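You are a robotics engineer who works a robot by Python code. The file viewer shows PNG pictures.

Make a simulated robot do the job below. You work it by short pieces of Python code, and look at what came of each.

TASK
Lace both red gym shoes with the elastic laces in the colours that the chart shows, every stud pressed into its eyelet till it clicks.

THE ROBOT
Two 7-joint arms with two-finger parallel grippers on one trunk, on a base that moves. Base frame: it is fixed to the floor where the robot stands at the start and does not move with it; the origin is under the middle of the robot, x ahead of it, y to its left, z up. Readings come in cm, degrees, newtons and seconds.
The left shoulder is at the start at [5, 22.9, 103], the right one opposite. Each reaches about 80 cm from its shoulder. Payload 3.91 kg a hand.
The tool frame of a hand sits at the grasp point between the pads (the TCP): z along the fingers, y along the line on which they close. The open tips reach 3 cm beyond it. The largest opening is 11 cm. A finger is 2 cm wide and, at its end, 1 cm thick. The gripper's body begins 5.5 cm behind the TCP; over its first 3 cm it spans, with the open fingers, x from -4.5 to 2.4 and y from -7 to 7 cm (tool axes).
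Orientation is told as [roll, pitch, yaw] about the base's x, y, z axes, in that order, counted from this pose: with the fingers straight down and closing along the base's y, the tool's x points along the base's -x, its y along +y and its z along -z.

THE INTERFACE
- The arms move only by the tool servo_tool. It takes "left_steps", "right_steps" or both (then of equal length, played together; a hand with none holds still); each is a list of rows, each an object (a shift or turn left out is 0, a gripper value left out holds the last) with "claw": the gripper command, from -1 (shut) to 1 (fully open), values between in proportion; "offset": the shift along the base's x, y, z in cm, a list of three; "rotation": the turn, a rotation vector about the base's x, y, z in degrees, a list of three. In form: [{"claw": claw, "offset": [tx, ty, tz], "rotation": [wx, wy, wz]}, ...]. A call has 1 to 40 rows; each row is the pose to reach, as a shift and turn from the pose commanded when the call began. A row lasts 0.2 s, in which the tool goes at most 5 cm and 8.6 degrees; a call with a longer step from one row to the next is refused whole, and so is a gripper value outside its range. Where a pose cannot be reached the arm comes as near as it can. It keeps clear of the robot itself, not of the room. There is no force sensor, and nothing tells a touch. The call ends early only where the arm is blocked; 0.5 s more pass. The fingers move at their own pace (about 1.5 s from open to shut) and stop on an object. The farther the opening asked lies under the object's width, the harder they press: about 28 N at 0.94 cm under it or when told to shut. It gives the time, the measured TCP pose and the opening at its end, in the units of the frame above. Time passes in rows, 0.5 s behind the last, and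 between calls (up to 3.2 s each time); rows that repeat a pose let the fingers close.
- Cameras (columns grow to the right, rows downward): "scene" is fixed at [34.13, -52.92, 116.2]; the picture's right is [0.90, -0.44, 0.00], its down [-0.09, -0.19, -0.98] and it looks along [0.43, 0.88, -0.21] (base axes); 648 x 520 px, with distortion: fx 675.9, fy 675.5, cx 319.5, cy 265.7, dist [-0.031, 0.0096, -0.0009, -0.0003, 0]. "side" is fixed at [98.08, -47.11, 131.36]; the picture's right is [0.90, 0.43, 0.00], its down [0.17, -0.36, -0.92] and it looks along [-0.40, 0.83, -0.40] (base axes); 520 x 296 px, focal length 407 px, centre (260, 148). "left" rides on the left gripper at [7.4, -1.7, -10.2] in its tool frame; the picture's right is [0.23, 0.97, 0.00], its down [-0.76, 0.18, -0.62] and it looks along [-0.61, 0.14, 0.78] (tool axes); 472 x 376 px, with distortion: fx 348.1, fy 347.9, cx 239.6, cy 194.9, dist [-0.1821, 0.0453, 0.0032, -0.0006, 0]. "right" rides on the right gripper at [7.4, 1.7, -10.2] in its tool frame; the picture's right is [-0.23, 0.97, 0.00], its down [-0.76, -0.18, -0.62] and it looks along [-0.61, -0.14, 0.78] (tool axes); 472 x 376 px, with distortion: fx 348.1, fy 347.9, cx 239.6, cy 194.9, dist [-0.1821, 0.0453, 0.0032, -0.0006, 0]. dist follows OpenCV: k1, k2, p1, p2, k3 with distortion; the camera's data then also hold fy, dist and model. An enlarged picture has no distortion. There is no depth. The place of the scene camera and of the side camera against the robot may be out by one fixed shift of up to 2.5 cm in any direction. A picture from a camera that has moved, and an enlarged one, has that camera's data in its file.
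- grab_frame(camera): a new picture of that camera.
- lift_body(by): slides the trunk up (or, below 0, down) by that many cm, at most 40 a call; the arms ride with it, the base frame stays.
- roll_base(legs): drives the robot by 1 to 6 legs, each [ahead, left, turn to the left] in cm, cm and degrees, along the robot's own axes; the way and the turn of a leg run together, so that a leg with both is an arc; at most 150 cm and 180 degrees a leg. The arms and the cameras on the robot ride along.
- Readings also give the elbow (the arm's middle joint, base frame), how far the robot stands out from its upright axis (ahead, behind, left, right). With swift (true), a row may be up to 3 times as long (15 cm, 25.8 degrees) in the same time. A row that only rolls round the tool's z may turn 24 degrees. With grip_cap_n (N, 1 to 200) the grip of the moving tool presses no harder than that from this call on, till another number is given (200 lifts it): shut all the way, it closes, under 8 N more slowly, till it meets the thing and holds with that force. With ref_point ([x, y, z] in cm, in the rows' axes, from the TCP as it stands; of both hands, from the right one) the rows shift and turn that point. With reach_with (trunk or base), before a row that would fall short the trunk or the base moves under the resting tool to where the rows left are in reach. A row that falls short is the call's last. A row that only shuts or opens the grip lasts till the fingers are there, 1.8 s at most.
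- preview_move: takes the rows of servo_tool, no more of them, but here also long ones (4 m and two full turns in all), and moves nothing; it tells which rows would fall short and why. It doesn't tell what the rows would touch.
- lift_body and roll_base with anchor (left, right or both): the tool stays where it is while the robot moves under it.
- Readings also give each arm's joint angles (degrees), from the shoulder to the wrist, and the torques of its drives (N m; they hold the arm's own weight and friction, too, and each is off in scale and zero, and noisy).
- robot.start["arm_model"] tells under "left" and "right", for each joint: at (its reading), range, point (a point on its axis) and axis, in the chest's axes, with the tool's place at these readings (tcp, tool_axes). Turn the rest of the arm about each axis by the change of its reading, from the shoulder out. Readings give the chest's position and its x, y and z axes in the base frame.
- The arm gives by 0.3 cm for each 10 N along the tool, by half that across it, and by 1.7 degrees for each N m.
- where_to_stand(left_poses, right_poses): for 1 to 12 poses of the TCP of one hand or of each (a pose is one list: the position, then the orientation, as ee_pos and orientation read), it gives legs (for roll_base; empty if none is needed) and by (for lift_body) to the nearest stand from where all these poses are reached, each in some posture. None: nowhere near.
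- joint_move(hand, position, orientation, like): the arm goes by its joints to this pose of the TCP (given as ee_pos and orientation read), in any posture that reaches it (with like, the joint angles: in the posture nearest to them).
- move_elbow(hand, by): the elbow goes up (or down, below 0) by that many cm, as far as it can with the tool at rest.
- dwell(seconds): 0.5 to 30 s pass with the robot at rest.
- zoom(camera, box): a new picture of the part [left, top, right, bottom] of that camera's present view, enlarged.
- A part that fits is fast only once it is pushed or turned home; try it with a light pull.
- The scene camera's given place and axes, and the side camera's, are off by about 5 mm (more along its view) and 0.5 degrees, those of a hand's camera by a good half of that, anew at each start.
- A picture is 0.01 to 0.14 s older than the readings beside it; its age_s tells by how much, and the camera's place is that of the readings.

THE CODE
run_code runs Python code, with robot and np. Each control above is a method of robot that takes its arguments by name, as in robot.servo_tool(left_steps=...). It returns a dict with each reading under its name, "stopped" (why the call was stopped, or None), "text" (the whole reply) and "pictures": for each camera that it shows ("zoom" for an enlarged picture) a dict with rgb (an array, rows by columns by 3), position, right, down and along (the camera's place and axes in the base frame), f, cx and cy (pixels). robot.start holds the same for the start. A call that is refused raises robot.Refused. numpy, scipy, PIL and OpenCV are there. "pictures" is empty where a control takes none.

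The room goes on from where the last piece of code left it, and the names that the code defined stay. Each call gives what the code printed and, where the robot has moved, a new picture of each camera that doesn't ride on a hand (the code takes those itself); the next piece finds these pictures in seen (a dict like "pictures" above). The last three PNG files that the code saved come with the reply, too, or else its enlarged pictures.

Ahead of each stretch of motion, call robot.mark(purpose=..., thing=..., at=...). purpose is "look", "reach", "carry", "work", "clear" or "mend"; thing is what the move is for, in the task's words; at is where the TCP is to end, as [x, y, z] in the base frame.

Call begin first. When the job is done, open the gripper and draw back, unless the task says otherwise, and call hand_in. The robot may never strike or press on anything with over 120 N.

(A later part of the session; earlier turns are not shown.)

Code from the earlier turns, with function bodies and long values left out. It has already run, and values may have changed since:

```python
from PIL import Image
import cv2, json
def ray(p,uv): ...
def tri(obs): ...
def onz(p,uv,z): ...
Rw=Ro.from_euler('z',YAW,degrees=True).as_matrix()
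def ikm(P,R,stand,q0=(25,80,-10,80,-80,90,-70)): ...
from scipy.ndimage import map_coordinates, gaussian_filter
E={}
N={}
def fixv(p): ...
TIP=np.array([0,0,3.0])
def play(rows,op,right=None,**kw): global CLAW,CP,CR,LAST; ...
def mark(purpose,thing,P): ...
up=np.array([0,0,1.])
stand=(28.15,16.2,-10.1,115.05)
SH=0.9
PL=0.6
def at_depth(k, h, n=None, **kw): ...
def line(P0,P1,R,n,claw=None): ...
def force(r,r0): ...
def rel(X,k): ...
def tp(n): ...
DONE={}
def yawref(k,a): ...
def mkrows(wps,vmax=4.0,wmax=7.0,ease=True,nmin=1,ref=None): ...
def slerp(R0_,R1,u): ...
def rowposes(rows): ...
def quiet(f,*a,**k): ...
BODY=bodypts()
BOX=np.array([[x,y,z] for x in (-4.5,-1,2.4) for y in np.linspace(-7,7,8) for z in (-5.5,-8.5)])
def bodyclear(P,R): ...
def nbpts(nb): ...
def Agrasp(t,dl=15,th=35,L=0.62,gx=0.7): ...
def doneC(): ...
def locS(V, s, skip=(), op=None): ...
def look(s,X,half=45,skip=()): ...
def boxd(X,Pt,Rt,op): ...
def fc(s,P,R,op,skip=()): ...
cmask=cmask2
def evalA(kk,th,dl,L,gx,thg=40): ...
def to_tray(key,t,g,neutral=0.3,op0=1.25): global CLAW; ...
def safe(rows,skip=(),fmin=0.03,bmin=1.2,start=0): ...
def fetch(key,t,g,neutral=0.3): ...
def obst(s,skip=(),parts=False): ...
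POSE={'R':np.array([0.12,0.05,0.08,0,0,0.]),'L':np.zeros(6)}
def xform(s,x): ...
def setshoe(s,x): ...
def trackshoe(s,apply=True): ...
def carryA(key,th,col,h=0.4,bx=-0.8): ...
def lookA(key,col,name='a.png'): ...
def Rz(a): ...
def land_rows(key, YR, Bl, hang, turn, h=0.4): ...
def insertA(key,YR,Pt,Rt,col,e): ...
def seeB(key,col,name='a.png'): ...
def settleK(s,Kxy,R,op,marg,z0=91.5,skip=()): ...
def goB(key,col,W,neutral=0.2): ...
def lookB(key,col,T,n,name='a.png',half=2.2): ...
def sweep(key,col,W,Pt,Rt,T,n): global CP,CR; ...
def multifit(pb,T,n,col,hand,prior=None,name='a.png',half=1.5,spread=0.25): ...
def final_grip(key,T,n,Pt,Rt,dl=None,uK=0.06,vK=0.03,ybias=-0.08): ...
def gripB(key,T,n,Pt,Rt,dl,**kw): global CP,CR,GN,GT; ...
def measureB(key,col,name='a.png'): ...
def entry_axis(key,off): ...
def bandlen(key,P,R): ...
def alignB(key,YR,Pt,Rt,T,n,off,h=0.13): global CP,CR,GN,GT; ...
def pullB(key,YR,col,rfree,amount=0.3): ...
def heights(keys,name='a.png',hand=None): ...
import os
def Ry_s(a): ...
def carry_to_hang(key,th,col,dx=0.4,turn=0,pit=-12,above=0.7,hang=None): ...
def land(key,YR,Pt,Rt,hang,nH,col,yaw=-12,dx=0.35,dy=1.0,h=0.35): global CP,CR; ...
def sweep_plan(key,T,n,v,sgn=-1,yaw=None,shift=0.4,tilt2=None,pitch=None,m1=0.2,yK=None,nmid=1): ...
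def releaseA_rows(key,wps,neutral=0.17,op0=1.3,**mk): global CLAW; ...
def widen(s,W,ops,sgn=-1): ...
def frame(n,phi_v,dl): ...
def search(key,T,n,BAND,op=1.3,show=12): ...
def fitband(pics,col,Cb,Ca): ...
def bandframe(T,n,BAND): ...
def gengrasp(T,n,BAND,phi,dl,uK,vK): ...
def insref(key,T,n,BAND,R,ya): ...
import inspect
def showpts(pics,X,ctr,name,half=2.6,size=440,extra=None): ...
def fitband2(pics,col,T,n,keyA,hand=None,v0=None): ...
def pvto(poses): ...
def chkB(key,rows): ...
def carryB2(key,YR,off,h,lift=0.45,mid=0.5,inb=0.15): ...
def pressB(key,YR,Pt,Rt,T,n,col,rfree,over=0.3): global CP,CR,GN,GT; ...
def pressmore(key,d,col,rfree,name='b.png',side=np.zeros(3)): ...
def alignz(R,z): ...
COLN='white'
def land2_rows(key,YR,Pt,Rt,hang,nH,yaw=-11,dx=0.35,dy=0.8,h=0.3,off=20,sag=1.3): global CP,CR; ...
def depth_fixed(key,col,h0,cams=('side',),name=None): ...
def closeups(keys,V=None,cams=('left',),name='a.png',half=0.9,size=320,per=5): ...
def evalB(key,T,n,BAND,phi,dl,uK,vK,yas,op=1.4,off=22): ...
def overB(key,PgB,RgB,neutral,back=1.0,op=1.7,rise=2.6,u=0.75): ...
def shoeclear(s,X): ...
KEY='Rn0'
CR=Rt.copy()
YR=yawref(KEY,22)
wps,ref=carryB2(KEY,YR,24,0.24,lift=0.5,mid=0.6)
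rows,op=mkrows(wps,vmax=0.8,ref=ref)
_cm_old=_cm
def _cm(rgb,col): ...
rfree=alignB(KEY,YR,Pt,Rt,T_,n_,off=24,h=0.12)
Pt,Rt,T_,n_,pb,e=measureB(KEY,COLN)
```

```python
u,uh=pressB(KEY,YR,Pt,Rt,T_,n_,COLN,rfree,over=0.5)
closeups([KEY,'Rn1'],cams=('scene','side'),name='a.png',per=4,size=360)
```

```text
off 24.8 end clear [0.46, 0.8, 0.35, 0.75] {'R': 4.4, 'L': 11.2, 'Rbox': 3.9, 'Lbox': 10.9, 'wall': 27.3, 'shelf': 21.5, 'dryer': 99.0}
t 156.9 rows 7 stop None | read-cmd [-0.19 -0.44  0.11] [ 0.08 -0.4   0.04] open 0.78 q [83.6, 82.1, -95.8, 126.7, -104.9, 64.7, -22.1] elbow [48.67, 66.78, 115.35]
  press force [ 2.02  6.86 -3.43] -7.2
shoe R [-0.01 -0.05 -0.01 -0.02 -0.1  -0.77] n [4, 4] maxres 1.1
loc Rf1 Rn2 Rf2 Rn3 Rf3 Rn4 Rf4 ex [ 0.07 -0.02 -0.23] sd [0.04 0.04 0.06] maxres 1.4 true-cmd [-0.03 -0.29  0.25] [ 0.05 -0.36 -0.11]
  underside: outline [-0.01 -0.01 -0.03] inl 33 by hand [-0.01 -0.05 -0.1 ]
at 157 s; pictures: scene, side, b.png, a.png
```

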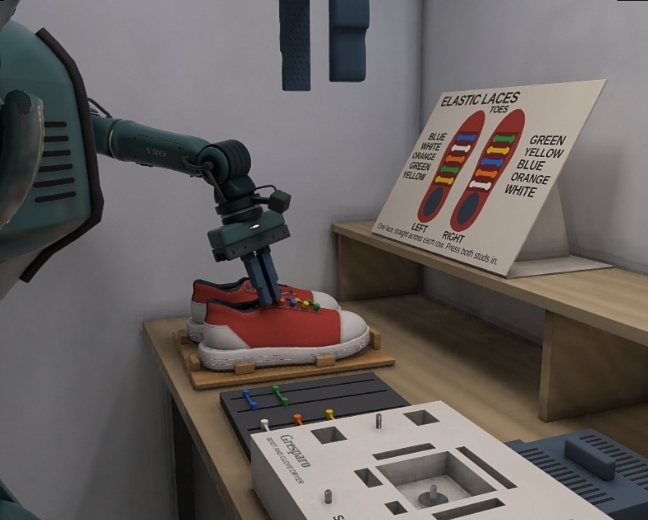

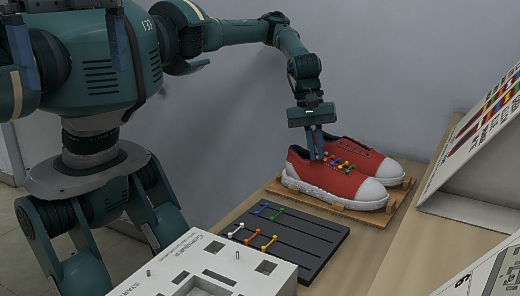

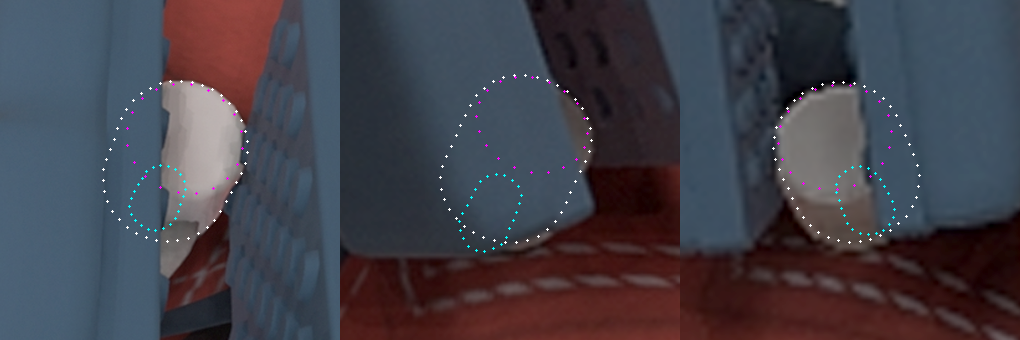

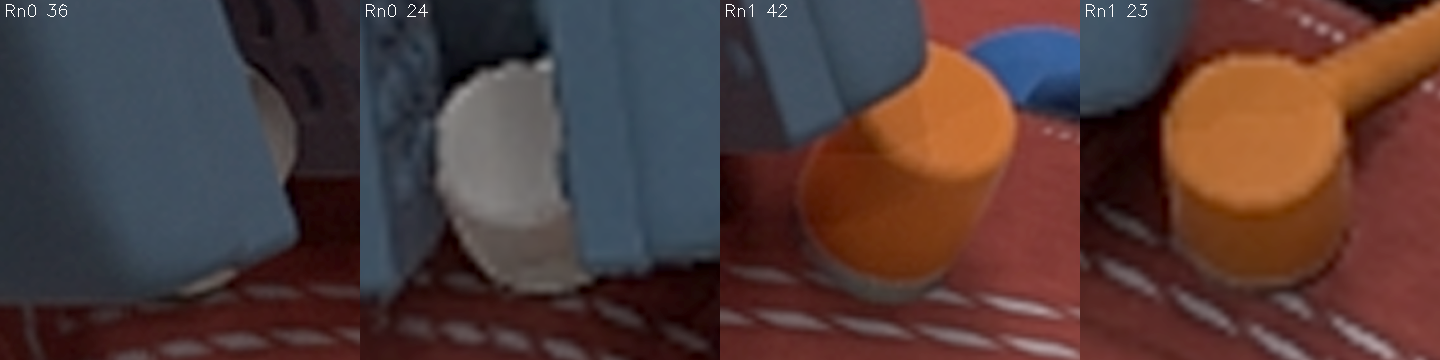

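```python
u,uh=pullB(KEY,YR,COLN,rfree,amount=0.2)
```

```text
t 157.6 rows 2 stop None | read-cmd [-0.04 -0.19 -0.34] [0.34 0.03 0.28] open 0.78 q [83.8, 81.4, -95.5, 127.0, -105.0, 65.8, -21.0] elbow [49.26, 66.68, 115.23]
  pull force [1.57 0.61 3.3 ] 1.9
shoe R [-0.07 -0.25  0.08 -0.08 -0.1  -0.89] n [4, 4] maxres 1.0
  eyelet came along by 0.2
loc Rn1 Rf1 Rn2 Rf2 Rn3 Rf3 Rn4 Rf4 ex [-0.1  -0.04  0.02] sd [0.03 0.03 0.05] maxres 1.6 true-cmd [-0.03 -0.08 -0.27] [0.37 0.02 0.29]
  underside: outline [ 0.02 -0.05  0.07] inl 29 by hand [ 0.02 -0.15 -0.15]
at 158 s; pictures: scene, side, a.png
```

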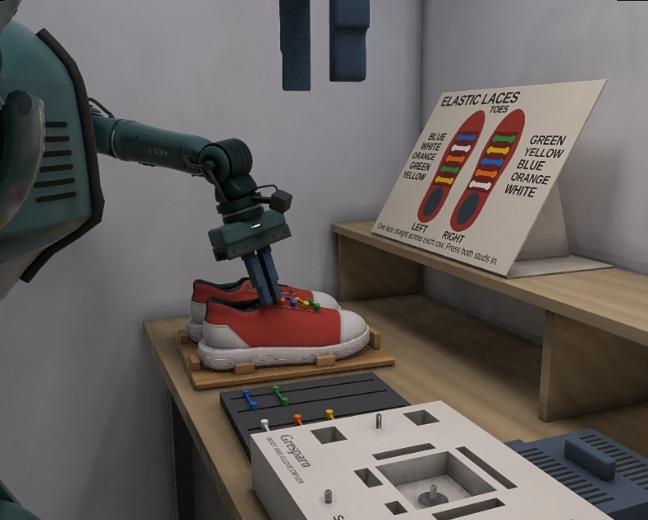

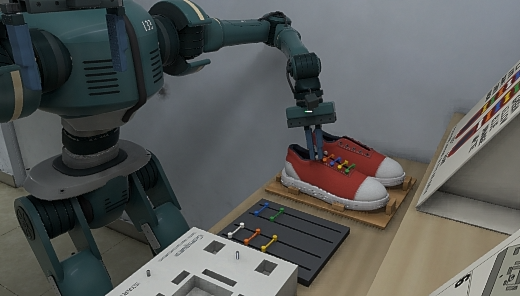

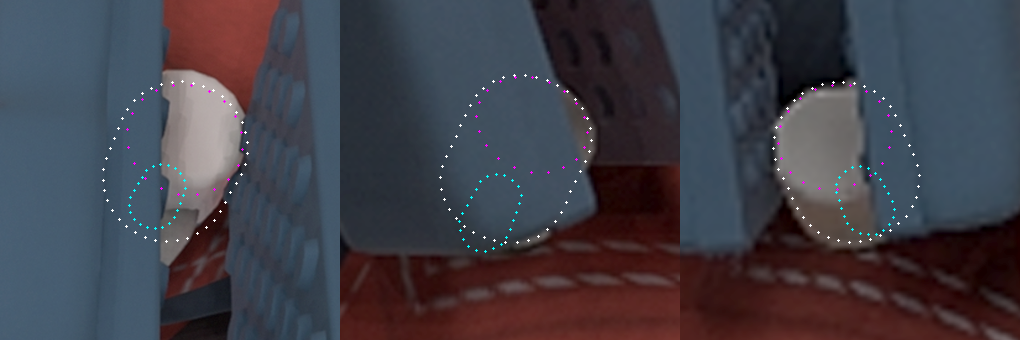

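```python
DONE[KEY]=COLN
print(POSE['L']); trackshoe('L')
for k_ in [s_+str(i) for s_ in ('Ln','Lf') for i in range(5)]: print(k_,(Rw.T@E[k_]).round(2),tp(N[k_]))
saveDONE=dict(DONE)
q0=(85,70,-95,100,-80,85,-45)
def evalA2(kk,th,dl,off,L=0.62,gx=0.78):
    P,R,gt,gn=Agrasp('t22f',dl,th,L,gx); YR_=yawref(kk,th)
    P2,R2=at_depth(kk,-PL-0.08,roll_ref=YR_,gt=gt,gn=gn); P1,R1=at_depth(kk,0.25,n=entry_axis(kk,off),roll_ref=YR_,gt=gt,gn=gn); bc=bodyclear(P2,R2)
    q2=ikm(P2,R2,stand,q0)
    print(kk,'th',th,'dl',dl,fc('L',P2,R2,0.74,(kk,)),fc('L',P2,R2,1.25,(kk,))[2],'wall',bc['wall'],'L',bc['L'],'shelf',bc['shelf'],'lean',tp(-R2[:,2]),q2[0],q2[1],q2[2])
for order in ('heel->toe','toe->heel'):
    print(order)
    for i in range(5):
        DONE.clear(); DONE.update(saveDONE)
        for j in (range(i) if order[0]=='h' else range(i+1,5)): DONE['Ln%d'%j]='x'; DONE['Lf%d'%j]='x'
        for dl in (15,24): evalA2('Lf%d'%i,-42 if order[0]=='h' else 42,dl,22)
DONE.clear(); DONE.update(saveDONE)
evalA2('Lf0',0,15,22); evalA2('Lf0',0,25,22); evalA2('Lf0',0,35,22)
```

```text
[0. 0. 0. 0. 0. 0.]
shoe L [ 0.01 -0.01  0.   -0.02 -0.01 -0.12] n [3, 5] maxres 3.5
Ln0 [66.78 63.38 88.44] [-54.8  18.4]
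Ln1 [68.67 63.36 88.05] [-53.9  15.3]
Ln2 [70.56 63.36 87.65] [-47.9  12. ]
Ln3 [72.46 63.37 87.28] [-40.9  11.2]
Ln4 [74.36 63.38 86.93] [-33.   14.4]
Lf0 [66.82 67.29 89.05] [43.6  8.2]
Lf1 [68.68 67.26 88.76] [40.  15.2]
Lf2 [70.58 67.23 88.27] [33.9 15.5]
Lf3 [72.46 67.2  87.75] [28.3 16.5]
Lf4 [74.37 67.17 87.22] [23.6 17.7]
heel->toe
Lf0 th -42 dl 15 [0.36, 0.51, 129.71, 129.71] 129.62 wall -1.0 L 8.2 shelf 18.0 lean [32.6 -5. ] [  42.   86.  -53.   74.  -57.   82. -146.] 0.0 [ 46.  68. 113.]
Lf0 th -42 dl 24 [0.32, 0.67, 129.69, 129.69] 129.59 wall 1.3 L 7.5 shelf 19.2 lean [ 25.5 -11.3] [  52.   92.  -65.   85.  -59.   70. -142.] 0.0 [ 44.  68. 115.]
Lf1 th -42 dl 15 [0.36, 0.55, 0.57, 1.21] 0.57 wall 0.2 L 8.0 shelf 14.9 lean [29.9  1.7] [  71.   79.  -81.   67.  -61.   88. -146.] 0.0 [ 50.  66. 113.]
Lf1 th -42 dl 24 [0.32, 0.72, 0.45, 1.15] 0.45 wall 2.5 L 7.2 shelf 16.3 lean [23.3 -5.2] [  59.   85.  -67.   79.  -67.   79. -140.] 0.0 [ 47.  67. 113.]
Lf2 th -42 dl 15 [0.34, 0.55, 0.58, 1.25] 0.58 wall 2.6 L 7.6 shelf 12.8 lean [23.7  2.8] [  79.   75.  -89.   66.  -66.   87. -143.] 0.0 [ 52.  65. 113.]
Lf2 th -42 dl 24 [0.31, 0.71, 0.45, 1.16] 0.45 wall 5.0 L 6.8 shelf 14.3 lean [17.2 -3.8] [  73.   81.  -80.   78.  -74.   79. -136.] 0.0 [ 49.  67. 113.]
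Lf3 th -42 dl 15 [0.35, 0.51, 0.58, 1.25] 0.58 wall 4.9 L 7.5 shelf 10.6 lean [18.2  4.5] [  84.   71.  -94.   63.  -70.   86. -141.] 0.0 [ 54.  64. 114.]
Lf3 th -42 dl 24 [0.31, 0.68, 0.44, 1.15] 0.44 wall 7.5 L 6.6 shelf 12.1 lean [11.7 -2.1] [  80.   76.  -88.   76.  -79.   80. -133.] 0.0 [ 51.  65. 114.]
Lf4 th -42 dl 15 [0.35, 0.94, 0.59, 1.25] 0.59 wall 7.0 L 7.3 shelf 8.3 lean [13.5  6.1] [  86.   65.  -98.   59.  -73.   87. -140.] 0.0 [ 56.  62. 114.]
Lf4 th -42 dl 24 [0.32, 0.93, 0.46, 1.15] 0.46 wall 9.1 L 6.8 shelf 10.0 lean [ 7.1 -0.4] [  84.   71.  -93.   72.  -82.   80. -132.] 0.0 [ 54.  64. 114.]
toe->heel
Lf0 th 42 dl 15 [0.35, 0.62, 0.35, 1.01] 0.35 wall -0.3 L 8.3 shelf 12.3 lean [31.  18.5] [  90.   72. -109.   58.  -54.   99.  -70.] 0.0 [ 53.  64. 114.]
Lf0 th 42 dl 24 [0.32, 0.62, 0.22, 0.95] 0.22 wall 2.7 L 7.4 shelf 10.7 lean [23.1 23.4] [  94.   69. -113.   59.  -59.  101.  -68.] 0.0 [ 55.  64. 115.]
Lf1 th 42 dl 15 [0.33, 0.56, 0.29, 0.97] 0.28 wall 1.4 L 7.9 shelf 8.8 lean [26.9 24.1] [  91.   63. -115.   47.  -53.  103.  -73.] 0.0 [ 57.  62. 115.]
Lf1 th 42 dl 24 [0.3, 0.6, 0.16, 0.91] 0.15 wall 4.6 L 7.0 shelf 6.8 lean [18.8 28.4] [  94.   60. -118.   48.  -58.  104.  -72.] 0.0 [ 58.  60. 115.]
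Lf2 th 42 dl 15 [0.34, 0.48, 0.32, 0.99] 0.31 wall 3.7 L 7.3 shelf 6.5 lean [21.  24.2] [  91.   59. -115.   44.  -57.  102.  -71.] 0.0 [ 59.  60. 115.]
Lf2 th 42 dl 24 [0.31, 0.59, 0.18, 0.92] 0.17 wall 7.1 L 6.4 shelf 4.6 lean [13.1 28.7] [  93.   55. -118.   44.  -62.  104.  -70.] 0.0 [ 60.  58. 115.]
Lf3 th 42 dl 15 [0.33, 0.49, 0.35, 1.02] 0.34 wall 6.1 L 6.8 shelf 4.1 lean [15.6 25.1] [  90.   53. -115.   38.  -60.  103.  -70.] 0.0 [ 61.  58. 114.]
Lf3 th 42 dl 24 [0.3, 0.6, 0.21, 0.94] 0.2 wall 9.5 L 5.9 shelf 2.3 lean [ 7.8 29.8] [  91.   49. -118.   37.  -65.  105.  -70.] 0.0 [ 62.  56. 114.]
Lf4 th 42 dl 15 [0.32, 0.53, 132.57, 132.57] 132.48 wall 8.2 L 6.1 shelf 1.6 lean [11.1 26.4] [  87.   45. -115.   28.  -63.  105.  -72.] 0.0 [ 63.  54. 113.]
Lf4 th 42 dl 24 [0.28, 0.65, 132.54, 132.54] 132.45 wall 10.7 L 5.5 shelf -0.1 lean [ 3.4 31.2] [  87.   40. -117.   24.  -69.  107.  -73.] 0.0 [ 65.  52. 113.]
Lf0 th 0 dl 15 [0.35, 0.42, 129.73, 129.73] 129.62 wall 0.3 L 8.3 shelf 16.7 lean [28.6  6.5] [  82.   81.  -94.   69.  -60.   90. -105.] 0.0 [ 49.  66. 114.]
Lf0 th 0 dl 25 [0.32, 0.4, 129.69, 129.69] 129.59 wall 4.0 L 7.4 shelf 17.0 lean [18.6  5.7] [ 82.  83. -91.  78. -71.  88. -97.] 0.0 [ 48.  67. 114.]
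Lf0 th 0 dl 35 [0.28, 0.38, 129.66, 129.66] 129.56 wall 8.2 L 6.3 shelf 17.3 lean [8.7 4.9] [ 83.  83. -90.  87. -81.  87. -89.] 0.0 [ 48.  67. 114.]
at 158 s; pictures: 1439_zoom.png, 1440_zoom.png
```

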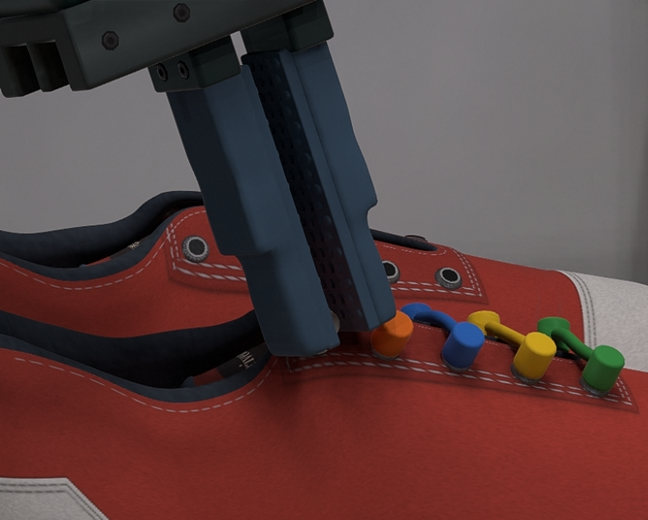

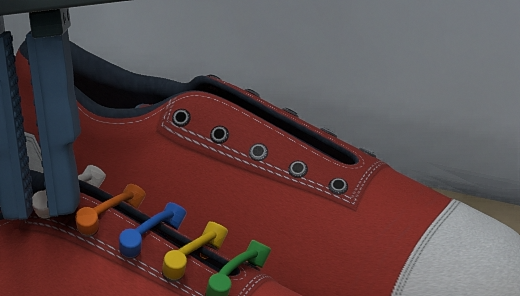

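```python
Sx=robot.grab_frame(camera='scene')['pictures']['scene']; Dx=robot.grab_frame(camera='side')['pictures']['side']
p1=robot.zoom(camera='scene',box=[230,360,530,520])['pictures']['zoom']; p2=robot.zoom(camera='side',box=[60,200,330,296])['pictures']['zoom']
print(p1['rgb'].shape,p2['rgb'].shape)
Image.fromarray(cv2.resize(p1['rgb'],None,fx=2,fy=2,interpolation=cv2.INTER_CUBIC)).save('a.png'); Image.fromarray(cv2.resize(p2['rgb'],None,fx=2.5,fy=2.5,interpolation=cv2.INTER_CUBIC)).save('b.png')
Image.fromarray(np.vstack([cv2.resize(Sx['rgb'],(1296,1040)),cv2.resize(Dx['rgb'],(1296,738))])).save('c.png')
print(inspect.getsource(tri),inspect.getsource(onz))
```

```text
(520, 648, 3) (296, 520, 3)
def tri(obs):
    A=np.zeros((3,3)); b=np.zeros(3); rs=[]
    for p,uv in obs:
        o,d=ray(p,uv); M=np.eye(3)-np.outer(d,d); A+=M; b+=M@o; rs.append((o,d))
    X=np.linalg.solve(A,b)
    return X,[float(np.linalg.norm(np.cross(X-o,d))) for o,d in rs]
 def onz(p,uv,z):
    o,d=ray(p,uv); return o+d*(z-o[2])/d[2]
at 158 s; pictures: a.png, b.png, c.png
```

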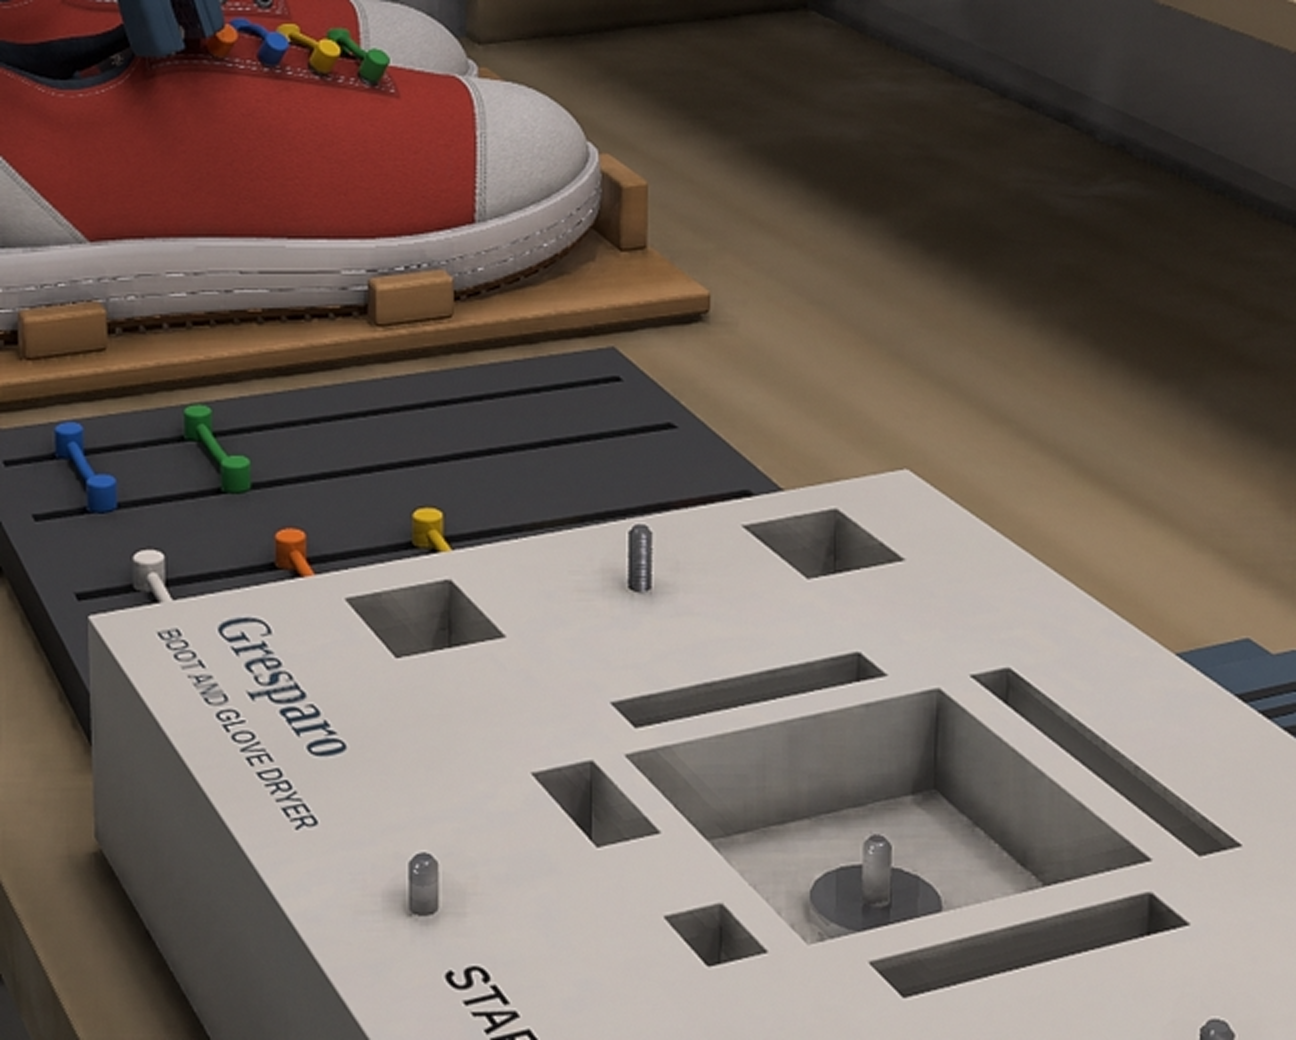

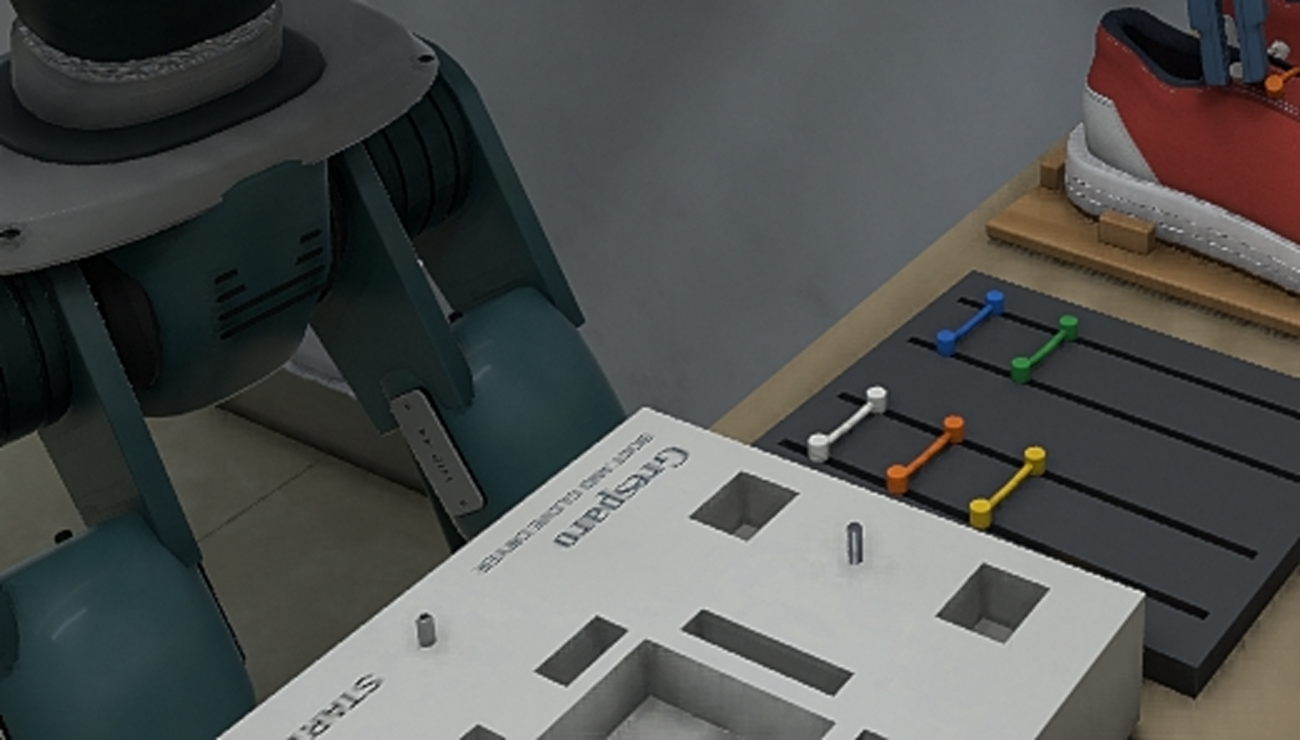

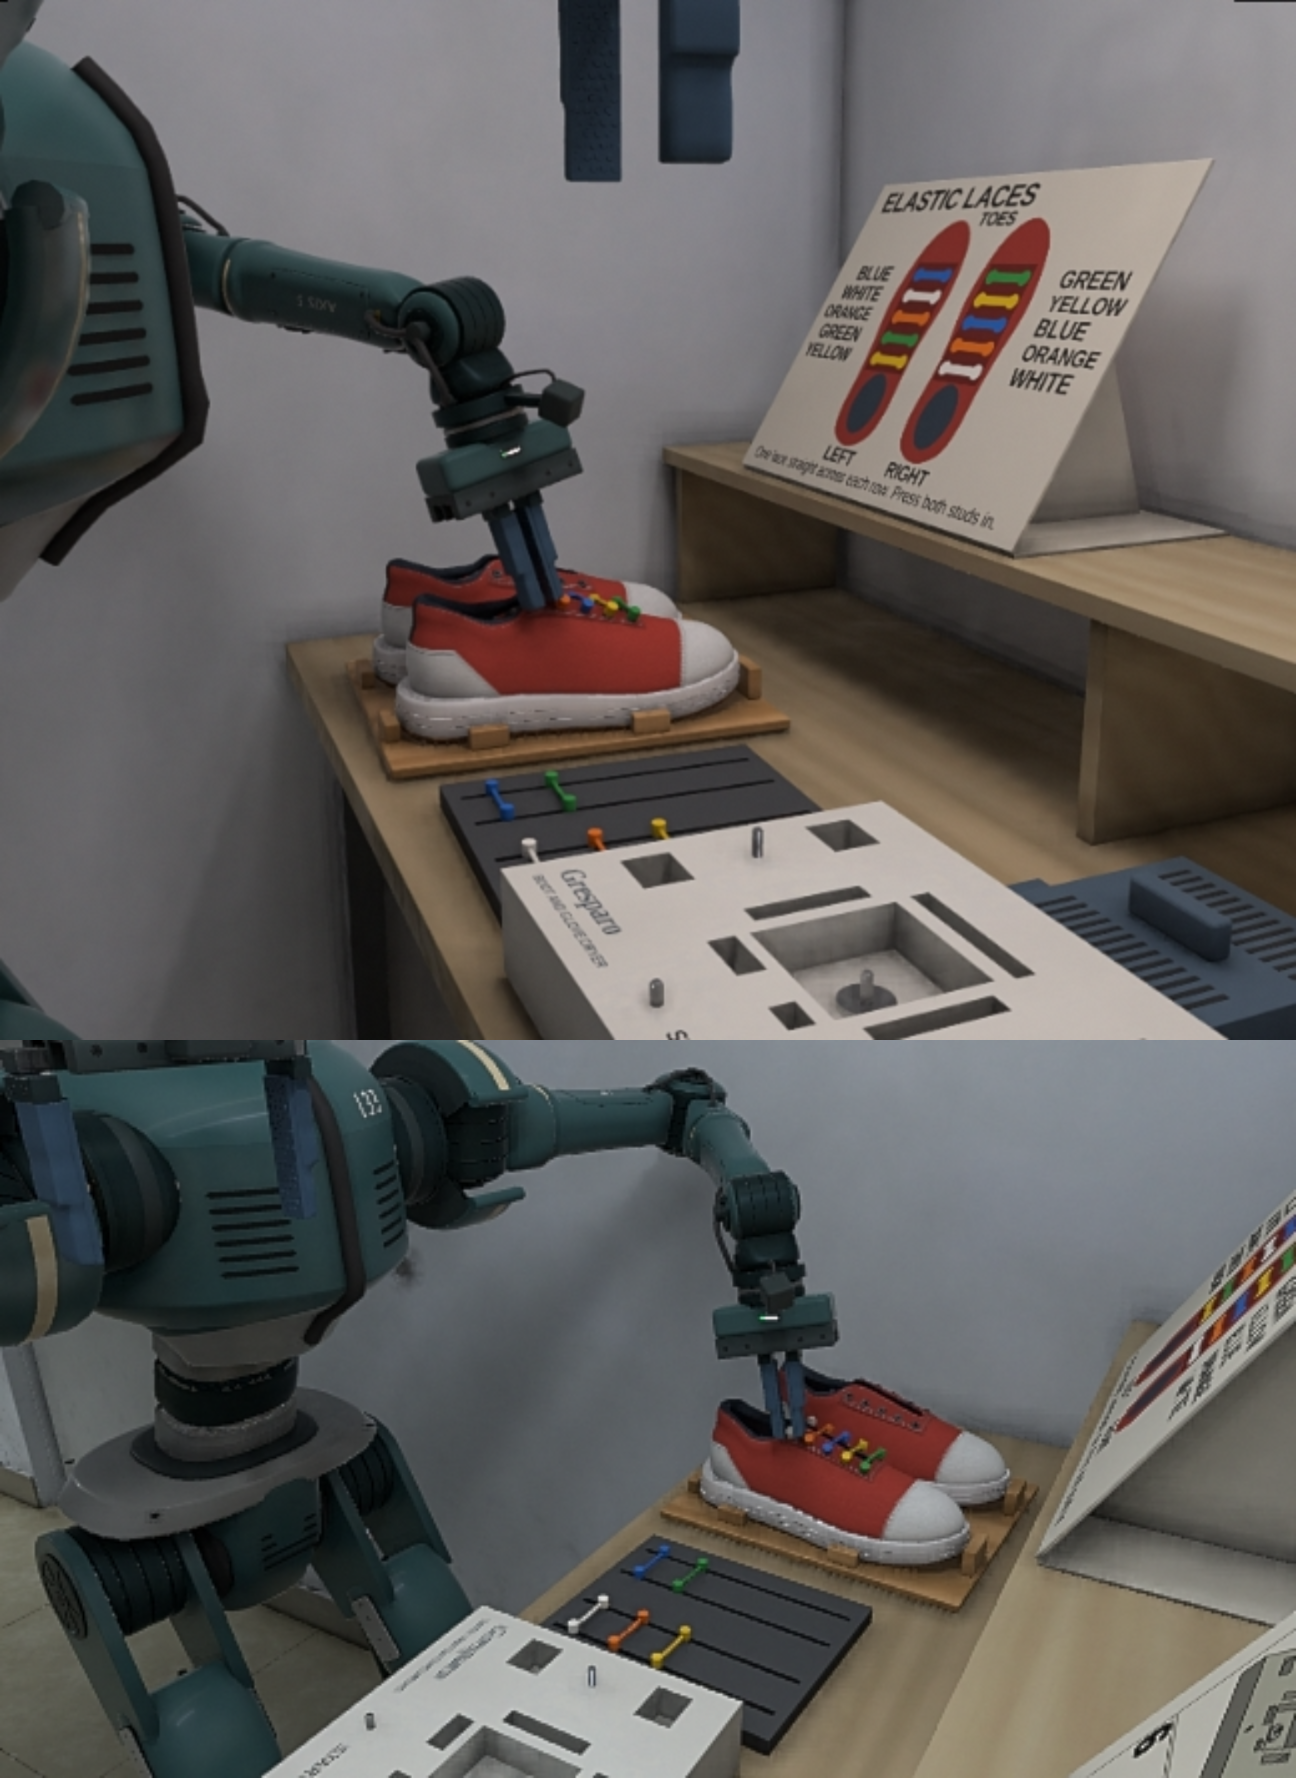

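```python
q1=fixv(p1); q2=fixv(p2)
for nm,a,b in (('corner L',(90,616),(644,407)),('corner R',(907,470),(1145,592)),('peg top',(640,524),(854,522)),('peg2 top',(423,853),(425,613))):
    X,er=tri([(q1,np.array(a)/2),(q2,np.array(b)/2.5)]); print(nm,X,np.round(er,2))
Sq=fixv(Sx); Dq=fixv(Dx)
zt=onz(q1,np.array([95,840])/2,78.0); print('dryer foot at z78',zt)
for z in (77.5,78,78.5):
    A=onz(Sq,np.array([287,643])/2,z); B=onz(Sq,np.array([838,588])/2,z); C=onz(Sq,np.array([1085,668])/2,z); F_=onz(Sq,np.array([500,1010])/2,z)
    d=(C-B)/np.linalg.norm(C-B); o,r_=ray(Sq,np.array([843,200])/2); t=np.linalg.solve(np.c_[r_[:2],-d[:2]],(B-o)[:2]); 
    print(z,'table corner',A,'back corner',B,'front edge pt',F_,'room corner',(o+t[0]*r_)[:2],'side-cam table end',onz(Dq,np.array([1060,1447-1040])/(1296/520),z))
```

```text
corner L [57.43  9.28 84.21] [0. 0.]
corner R [80.2   7.47 84.22] [0.02 0.02]
peg top [69.98  4.52 85.92] [0. 0.]
peg2 top [58.76 -5.72 85.4 ] [0.01 0.01]
dryer foot at z78 [57.57  9.75 78.  ]
77.5 table corner [60.97 78.78 77.5 ] back corner [121.9   71.87  77.5 ] front edge pt [56.37  7.21 77.5 ] room corner [121.84  72.67] side-cam table end [95.42 75.7  77.5 ]
78 table corner [60.63 77.07 78.  ] back corner [120.77  70.25  78.  ] front edge pt [56.09  6.43 78.  ] room corner [120.7   71.04] side-cam table end [95.46 74.56 78.  ]
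78.5 table corner [60.29 75.36 78.5 ] back corner [119.63  68.63  78.5 ] front edge pt [55.82  5.66 78.5 ] room corner [119.57  69.41] side-cam table end [95.49 73.41 78.5 ]
at 158 s; pictures: none, as the robot has not moved
```

```python
def bodyclear(P,R):
    X=P+BODY@R.T; XB=P+BOX@R.T
    wall=(77.2-0.078*(X[:,0]-64)-X[:,1]).min(); shelf=(95.5+0.078*X[:,1]-X[:,0]).min()
    dry=np.where((X[:,1]<10.2-0.078*(X[:,0]-57))&(X[:,0]<81.5),X[:,2]-84.3,99).min()
    Q=(np.array([70,4.5,85.9])-P)@R; dq=np.maximum(np.abs(Q-[7.6,-1.7,-10.8])-[2.2,2.2,2.0],0); dry=min(dry,np.linalg.norm(dq)-0.3)
    return {k_:round(float(v),1) for k_,v in dict(R=shoeclear('R',X),L=shoeclear('L',X),Rbox=shoeclear('R',XB),Lbox=shoeclear('L',XB),wall=wall,shelf=shelf,dryer=dry).items()}
for t,th,dl in (('t22f',15,26),('t22f',20,26),('t21f',-30,20),('t20f',-30,18)):
    P,R,gt,gn=Agrasp(t,dl,th,0.62,0.78); print(t,th,dl,bodyclear(P,R)['dryer'])
G=dict(dl=26,th=18,L=0.62,gx=0.74); Pg,Rg,gt,gn=Agrasp('t22f',**G); evalA2('Lf0',18,26,22,gx=0.74)
Rp=alignz(Rg,-(N['Rn3']+N['Rn4'])/np.linalg.norm(N['Rn3']+N['Rn4']))
top=E['Rn3']+(SH+0.03)*N['Rn3']; Pp=top+0.7*N['Rn3']-Rp@TIP
Rm=slerp(CR,Rp,0.5); Xm=0.5*(top+E['Rn0']+SH*N['Rn0'])+1.7*N['Rn2']+0.4*up
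rows,op=releaseA_rows('Rn0',[(Xm-Rm@TIP,Rm,0.9),(Pp,Rp,0.0)],neutral=0.25,op0=1.25,vmax=1.8)
OB=nbpts('Rn0')
print(np.array([[(r_['claw']+1)*5.5,*fc('R',P,R,max((r_['claw']+1)*5.5,0.74 if i==0 else 0),('Rn0',)),boxd(OB,P,R,(r_['claw']+1)*5.5).min()] for i,((P,R),r_) in enumerate(zip(rowposes(rows),rows))]).round(2))
print(bodyclear(Pp,Rp),robot.preview_move(left_steps=rows)['text'])
for k_ in ('Rn3','Rn4'): print(fc('R',E[k_]+0.8*N[k_]-Rp@TIP,Rp,0.02,(k_,)))
```

```text
t22f 15 26 2.2
t22f 20 26 2.2
t21f -30 20 3.5
t20f -30 18 4.0
Lf0 th 18 dl 26 [0.3, 0.32, 129.77, 129.77] 129.68 wall 4.5 L 7.1 shelf 13.9 lean [18.  13.8] [  92.   77. -103.   72.  -69.   94.  -82.] 0.0 [ 51.  66. 115.]
[[ 0.    0.21  0.69  0.23  0.63 -0.48]
 [ 1.25  0.22  0.65  0.1   0.47  0.08]
 [ 1.31  1.01  1.36  0.77  1.12  0.24]
 [ 1.35  1.63  1.99  1.3   1.69  0.75]
 [ 1.32  1.75  2.04  1.3   1.7   0.8 ]
 [ 1.23  1.88  2.05  1.23  1.69  0.93]
 [ 1.09  2.06  2.16  1.32  1.8   1.15]
 [ 0.93  2.24  2.29  1.38  1.9   1.75]
 [ 0.77  2.39  2.39  1.48  1.99  2.38]
 [ 0.57  2.36  2.42  1.55  2.    2.96]
 [ 0.36  2.19  2.16  1.25  1.7   3.52]
 [ 0.17  1.98  1.89  0.98  1.44  4.06]
 [ 0.    1.75  1.64  0.71  1.14  4.54]]
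{'R': 8.4, 'L': 10.3, 'Rbox': 8.2, 'Lbox': 10.7, 'wall': 36.1, 'shelf': 9.1, 'dryer': 25.0} every row is in reach
[0.96, 1.02, 0.49, 0.83]
[0.95, 1.09, 0.54, 0.83]
at 158 s; pictures: scene, side
```

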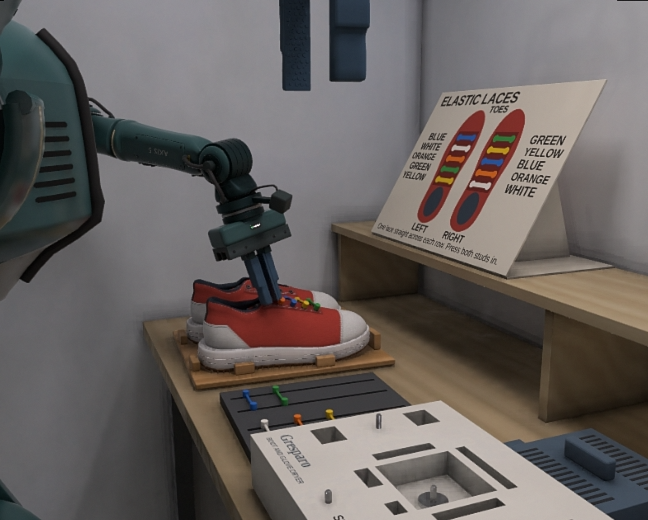

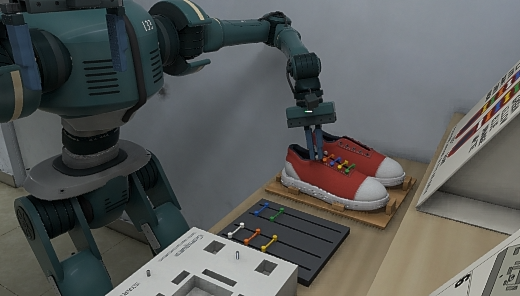

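```python
mark('reach','yellow lace: its near stud, to press it fully home',Pp-0.7*N['Rn3'])
rfree=play(rows,op)
trackshoe('R')
V,Pt,Rt,pb,hand=look('R',E['Rn3']+N['Rn3'],60)
print('tip over eyelet',rel(Pt+Rt@TIP,'Rn3'))
heights(['Rn0','Rn1','Rn2'],hand=hand,name=None)
closeups(['Rn0','Rn1','Rn2','Rn3','Rn4'],V,cams=('scene','left'),per=4,size=340)
closeups(['Rf0','Rf1','Rf2','Rf3','Rf4'],V,name='b.png')
```

```text
t 160.8 rows 13 stop None | read-cmd [-0.17 -0.09 -0.23] [ 0.4   0.19 -0.08] open 0.0 q [89.9, 40.3, -104.6, 87.1, -94.8, 105.9, -21.1] elbow [65.07, 51.62, 115.53]
shoe R [-0.08 -0.02 -0.02  0.02 -0.19 -0.66] n [5, 4] maxres 0.9
loc Rn0 Rn1 Ln2 Ln3 Rf3 Rn4 Rf4 ex [-0.15  0.12 -0.09] sd [0.03 0.03 0.05] maxres 2.3 true-cmd [-0.08 -0.07 -0.13] [ 0.2   0.11 -0.09]
tip over eyelet [-0.1  -0.26  1.74]
Rn0 white underside [-0.01 -0.02  0.01] axis [-41.7   6.8] [-43.7   7.3] inl 98
Rn1 orange underside [ 0.03  0.01 -0.02] axis [-38.7  13.3] [-40.2  14.4] inl 92
Rn2 blue underside [ 0.01  0.   -0.05] axis [-32.8  13.7] [-34.1  14.8] inl 95
at 161 s; pictures: scene, side, a.png, b.png
```

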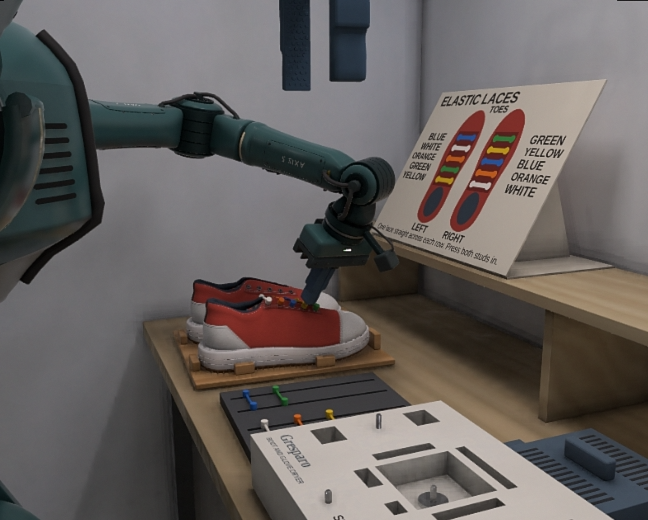

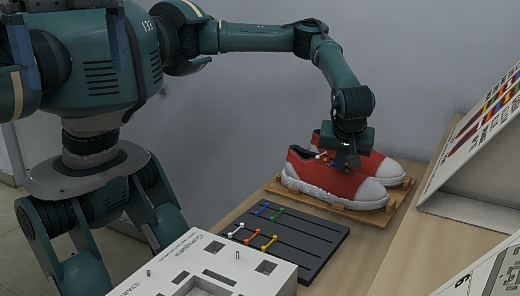

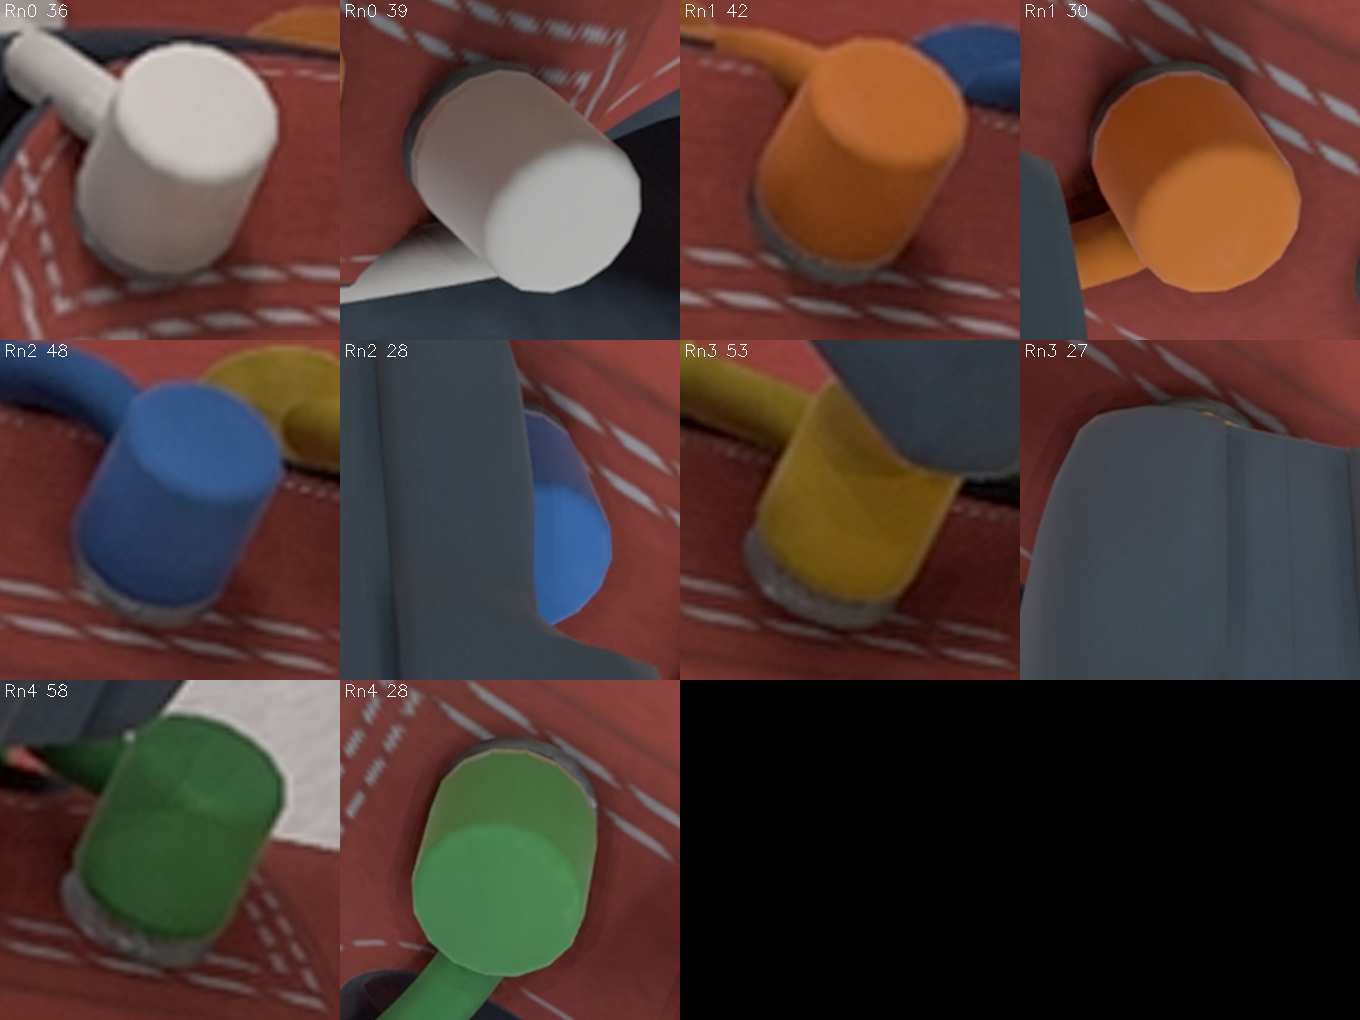

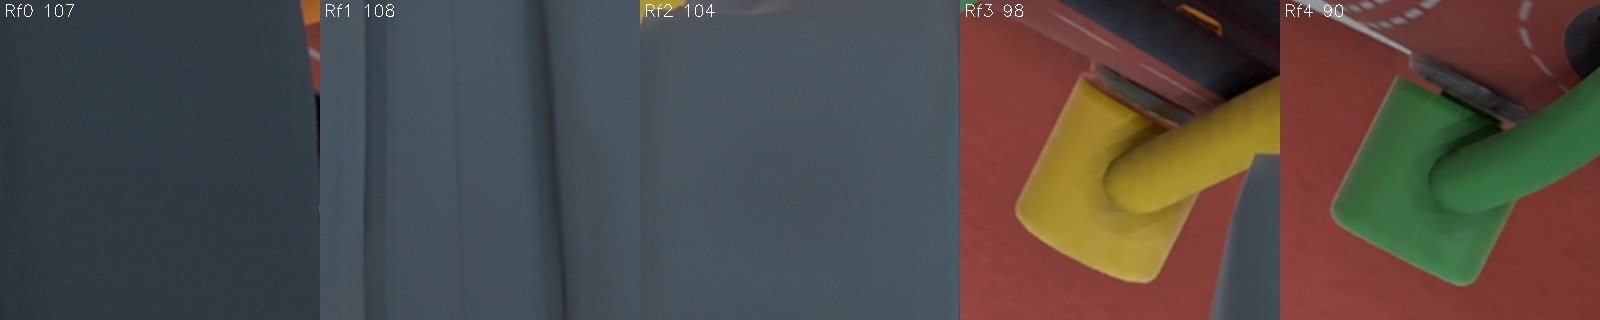

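```python
CP=Pt.copy(); CR=Rt.copy(); k_='Rn3'; n=N[k_]; P00=E[k_]-CR@TIP
mark('work','yellow lace: press its near stud fully home',P00+0.8*n)
ims=[]
for j,hc in enumerate((0.78,0.6,0.38)):
    rows=(line(CP,P00+1.1*n,CR,1) if j==0 else [])+line(CP,P00+hc*n,CR,1)
    r=play(rows,0.0); F=force(r,rfree)
    V=robot.grab_frame(camera='left')['pictures']['left']; P1,R1=quiet(locS,V,'R',(k_,))
    print('   cmd',hc,'F',round(F@n,1),'tip',rel(P1+R1@TIP,k_))
    closeups([k_],V,cams=('scene',),name='u.png',per=1,size=400); ims.append(np.array(Image.open('u.png')))
Image.fromarray(np.hstack(ims)).save('a.png'); os.remove('u.png')
```

```text
t 161.4 rows 2 stop None | read-cmd [-0.07 -0.12  0.2 ] [ 0.12 -0.02  0.06] open 0.0 q [89.4, 41.1, -104.9, 87.3, -95.6, 105.1, -21.7] elbow [64.85, 52.12, 115.22]
   cmd 0.78 F -3.0 tip [0.04 0.02 1.01]
t 161.9 rows 1 stop None | read-cmd [-0.04 -0.18  0.3 ] [ 0.13 -0.1   0.01] open 0.0 q [89.4, 41.2, -104.9, 87.3, -95.7, 105.0, -21.7] elbow [64.84, 52.07, 115.17]
   cmd 0.6 F -5.5 tip [0.04 0.03 0.95]
t 162.2 rows 1 stop None | read-cmd [ 0.03 -0.2   0.39] [ 0.05 -0.2  -0.04] open 0.0 q [89.4, 41.3, -104.9, 87.4, -95.8, 105.0, -21.7] elbow [64.77, 52.11, 115.26]
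   cmd 0.38 F -8.2 tip [0.04 0.02 0.93]
at 162 s; pictures: scene, side, a.png
```

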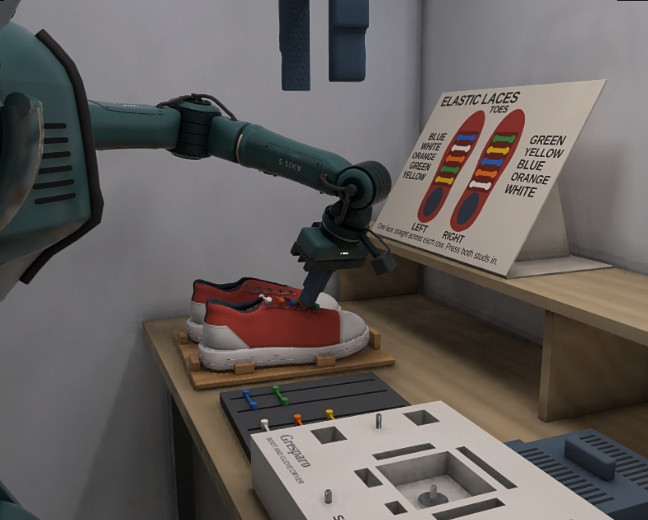

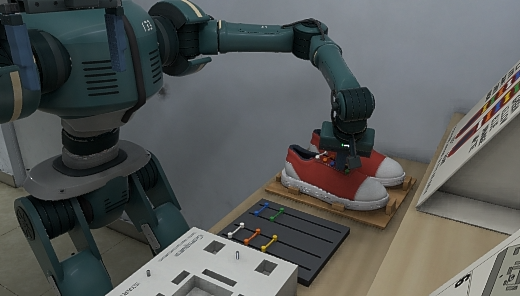

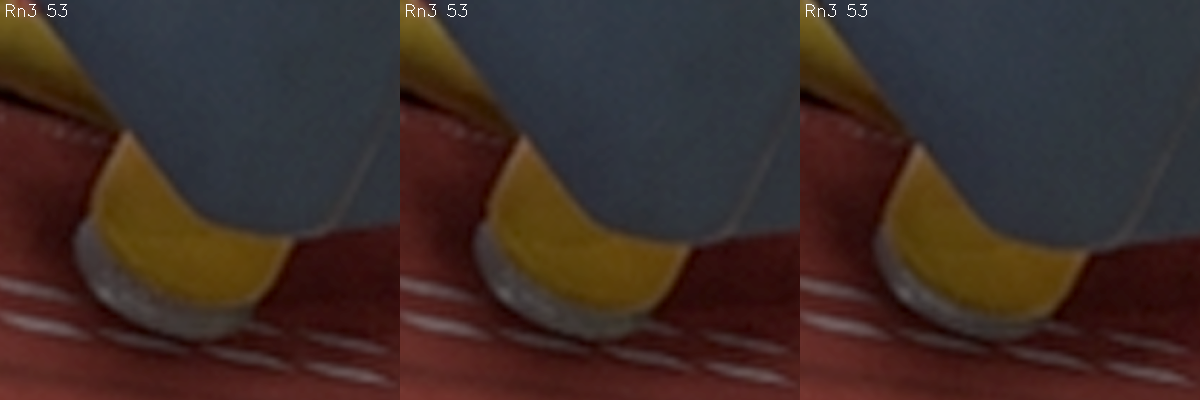

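```python
ims=[]
r=play(line(CP,P00+0.18*n,CR,1),0.0); F=force(r,rfree)
V=robot.grab_frame(camera='left')['pictures']['left']; P1,R1=quiet(locS,V,'R',(k_,)); print('   F',round(F@n,1),'tip',rel(P1+R1@TIP,k_))
closeups([k_],V,cams=('scene',),name='u.png',per=1,size=400); ims.append(np.array(Image.open('u.png')))
n4=N['Rn4']; P04=E['Rn4']-CR@TIP
mark('work','green lace: press its near stud fully home',P04+0.8*n4)
rows=line(CP,P00+1.25*n,CR,1)+line(CP,0.5*(P00+P04)+1.5*n,CR,1)+line(CP,P04+1.25*n4,CR,1)+line(CP,P04+0.7*n4,CR,1)+line(CP,P04+0.2*n4,CR,1)
r=play(rows,0.0); F=force(r,rfree)
V=robot.grab_frame(camera='left')['pictures']['left']; P1,R1=quiet(locS,V,'R',('Rn4',)); print('   F',round(F@n4,1),'tip',rel(P1+R1@TIP,'Rn4'))
closeups(['Rn2','Rn3','Rn4'],V,cams=('scene',),name='u.png',per=3,size=400); ims.append(np.array(Image.open('u.png')))
Image.fromarray(np.hstack(ims)).save('a.png'); os.remove('u.png')
closeups(['Rf0','Rf1','Rf2','Rf3','Rf4'],V,name='b.png')
```

```text
t 162.7 rows 1 stop None | read-cmd [ 0.06 -0.32  0.54] [ 0.05 -0.2  -0.04] open 0.0 q [89.3, 41.3, -104.9, 87.4, -95.8, 104.9, -21.7] elbow [64.72, 52.19, 115.13]
   F -12.3 tip [ 0.04 -0.    0.92]
t 164.1 rows 5 stop None | read-cmd [ 0.13 -0.5   0.43] [-0.03 -0.31  0.01] open 0.0 q [88.4, 38.3, -104.8, 81.1, -96.5, 104.0, -25.0] elbow [65.55, 50.81, 114.85]
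   F -10.2 tip [ 0.13 -0.19  0.91]
at 164 s; pictures: scene, side, a.png, b.png
```

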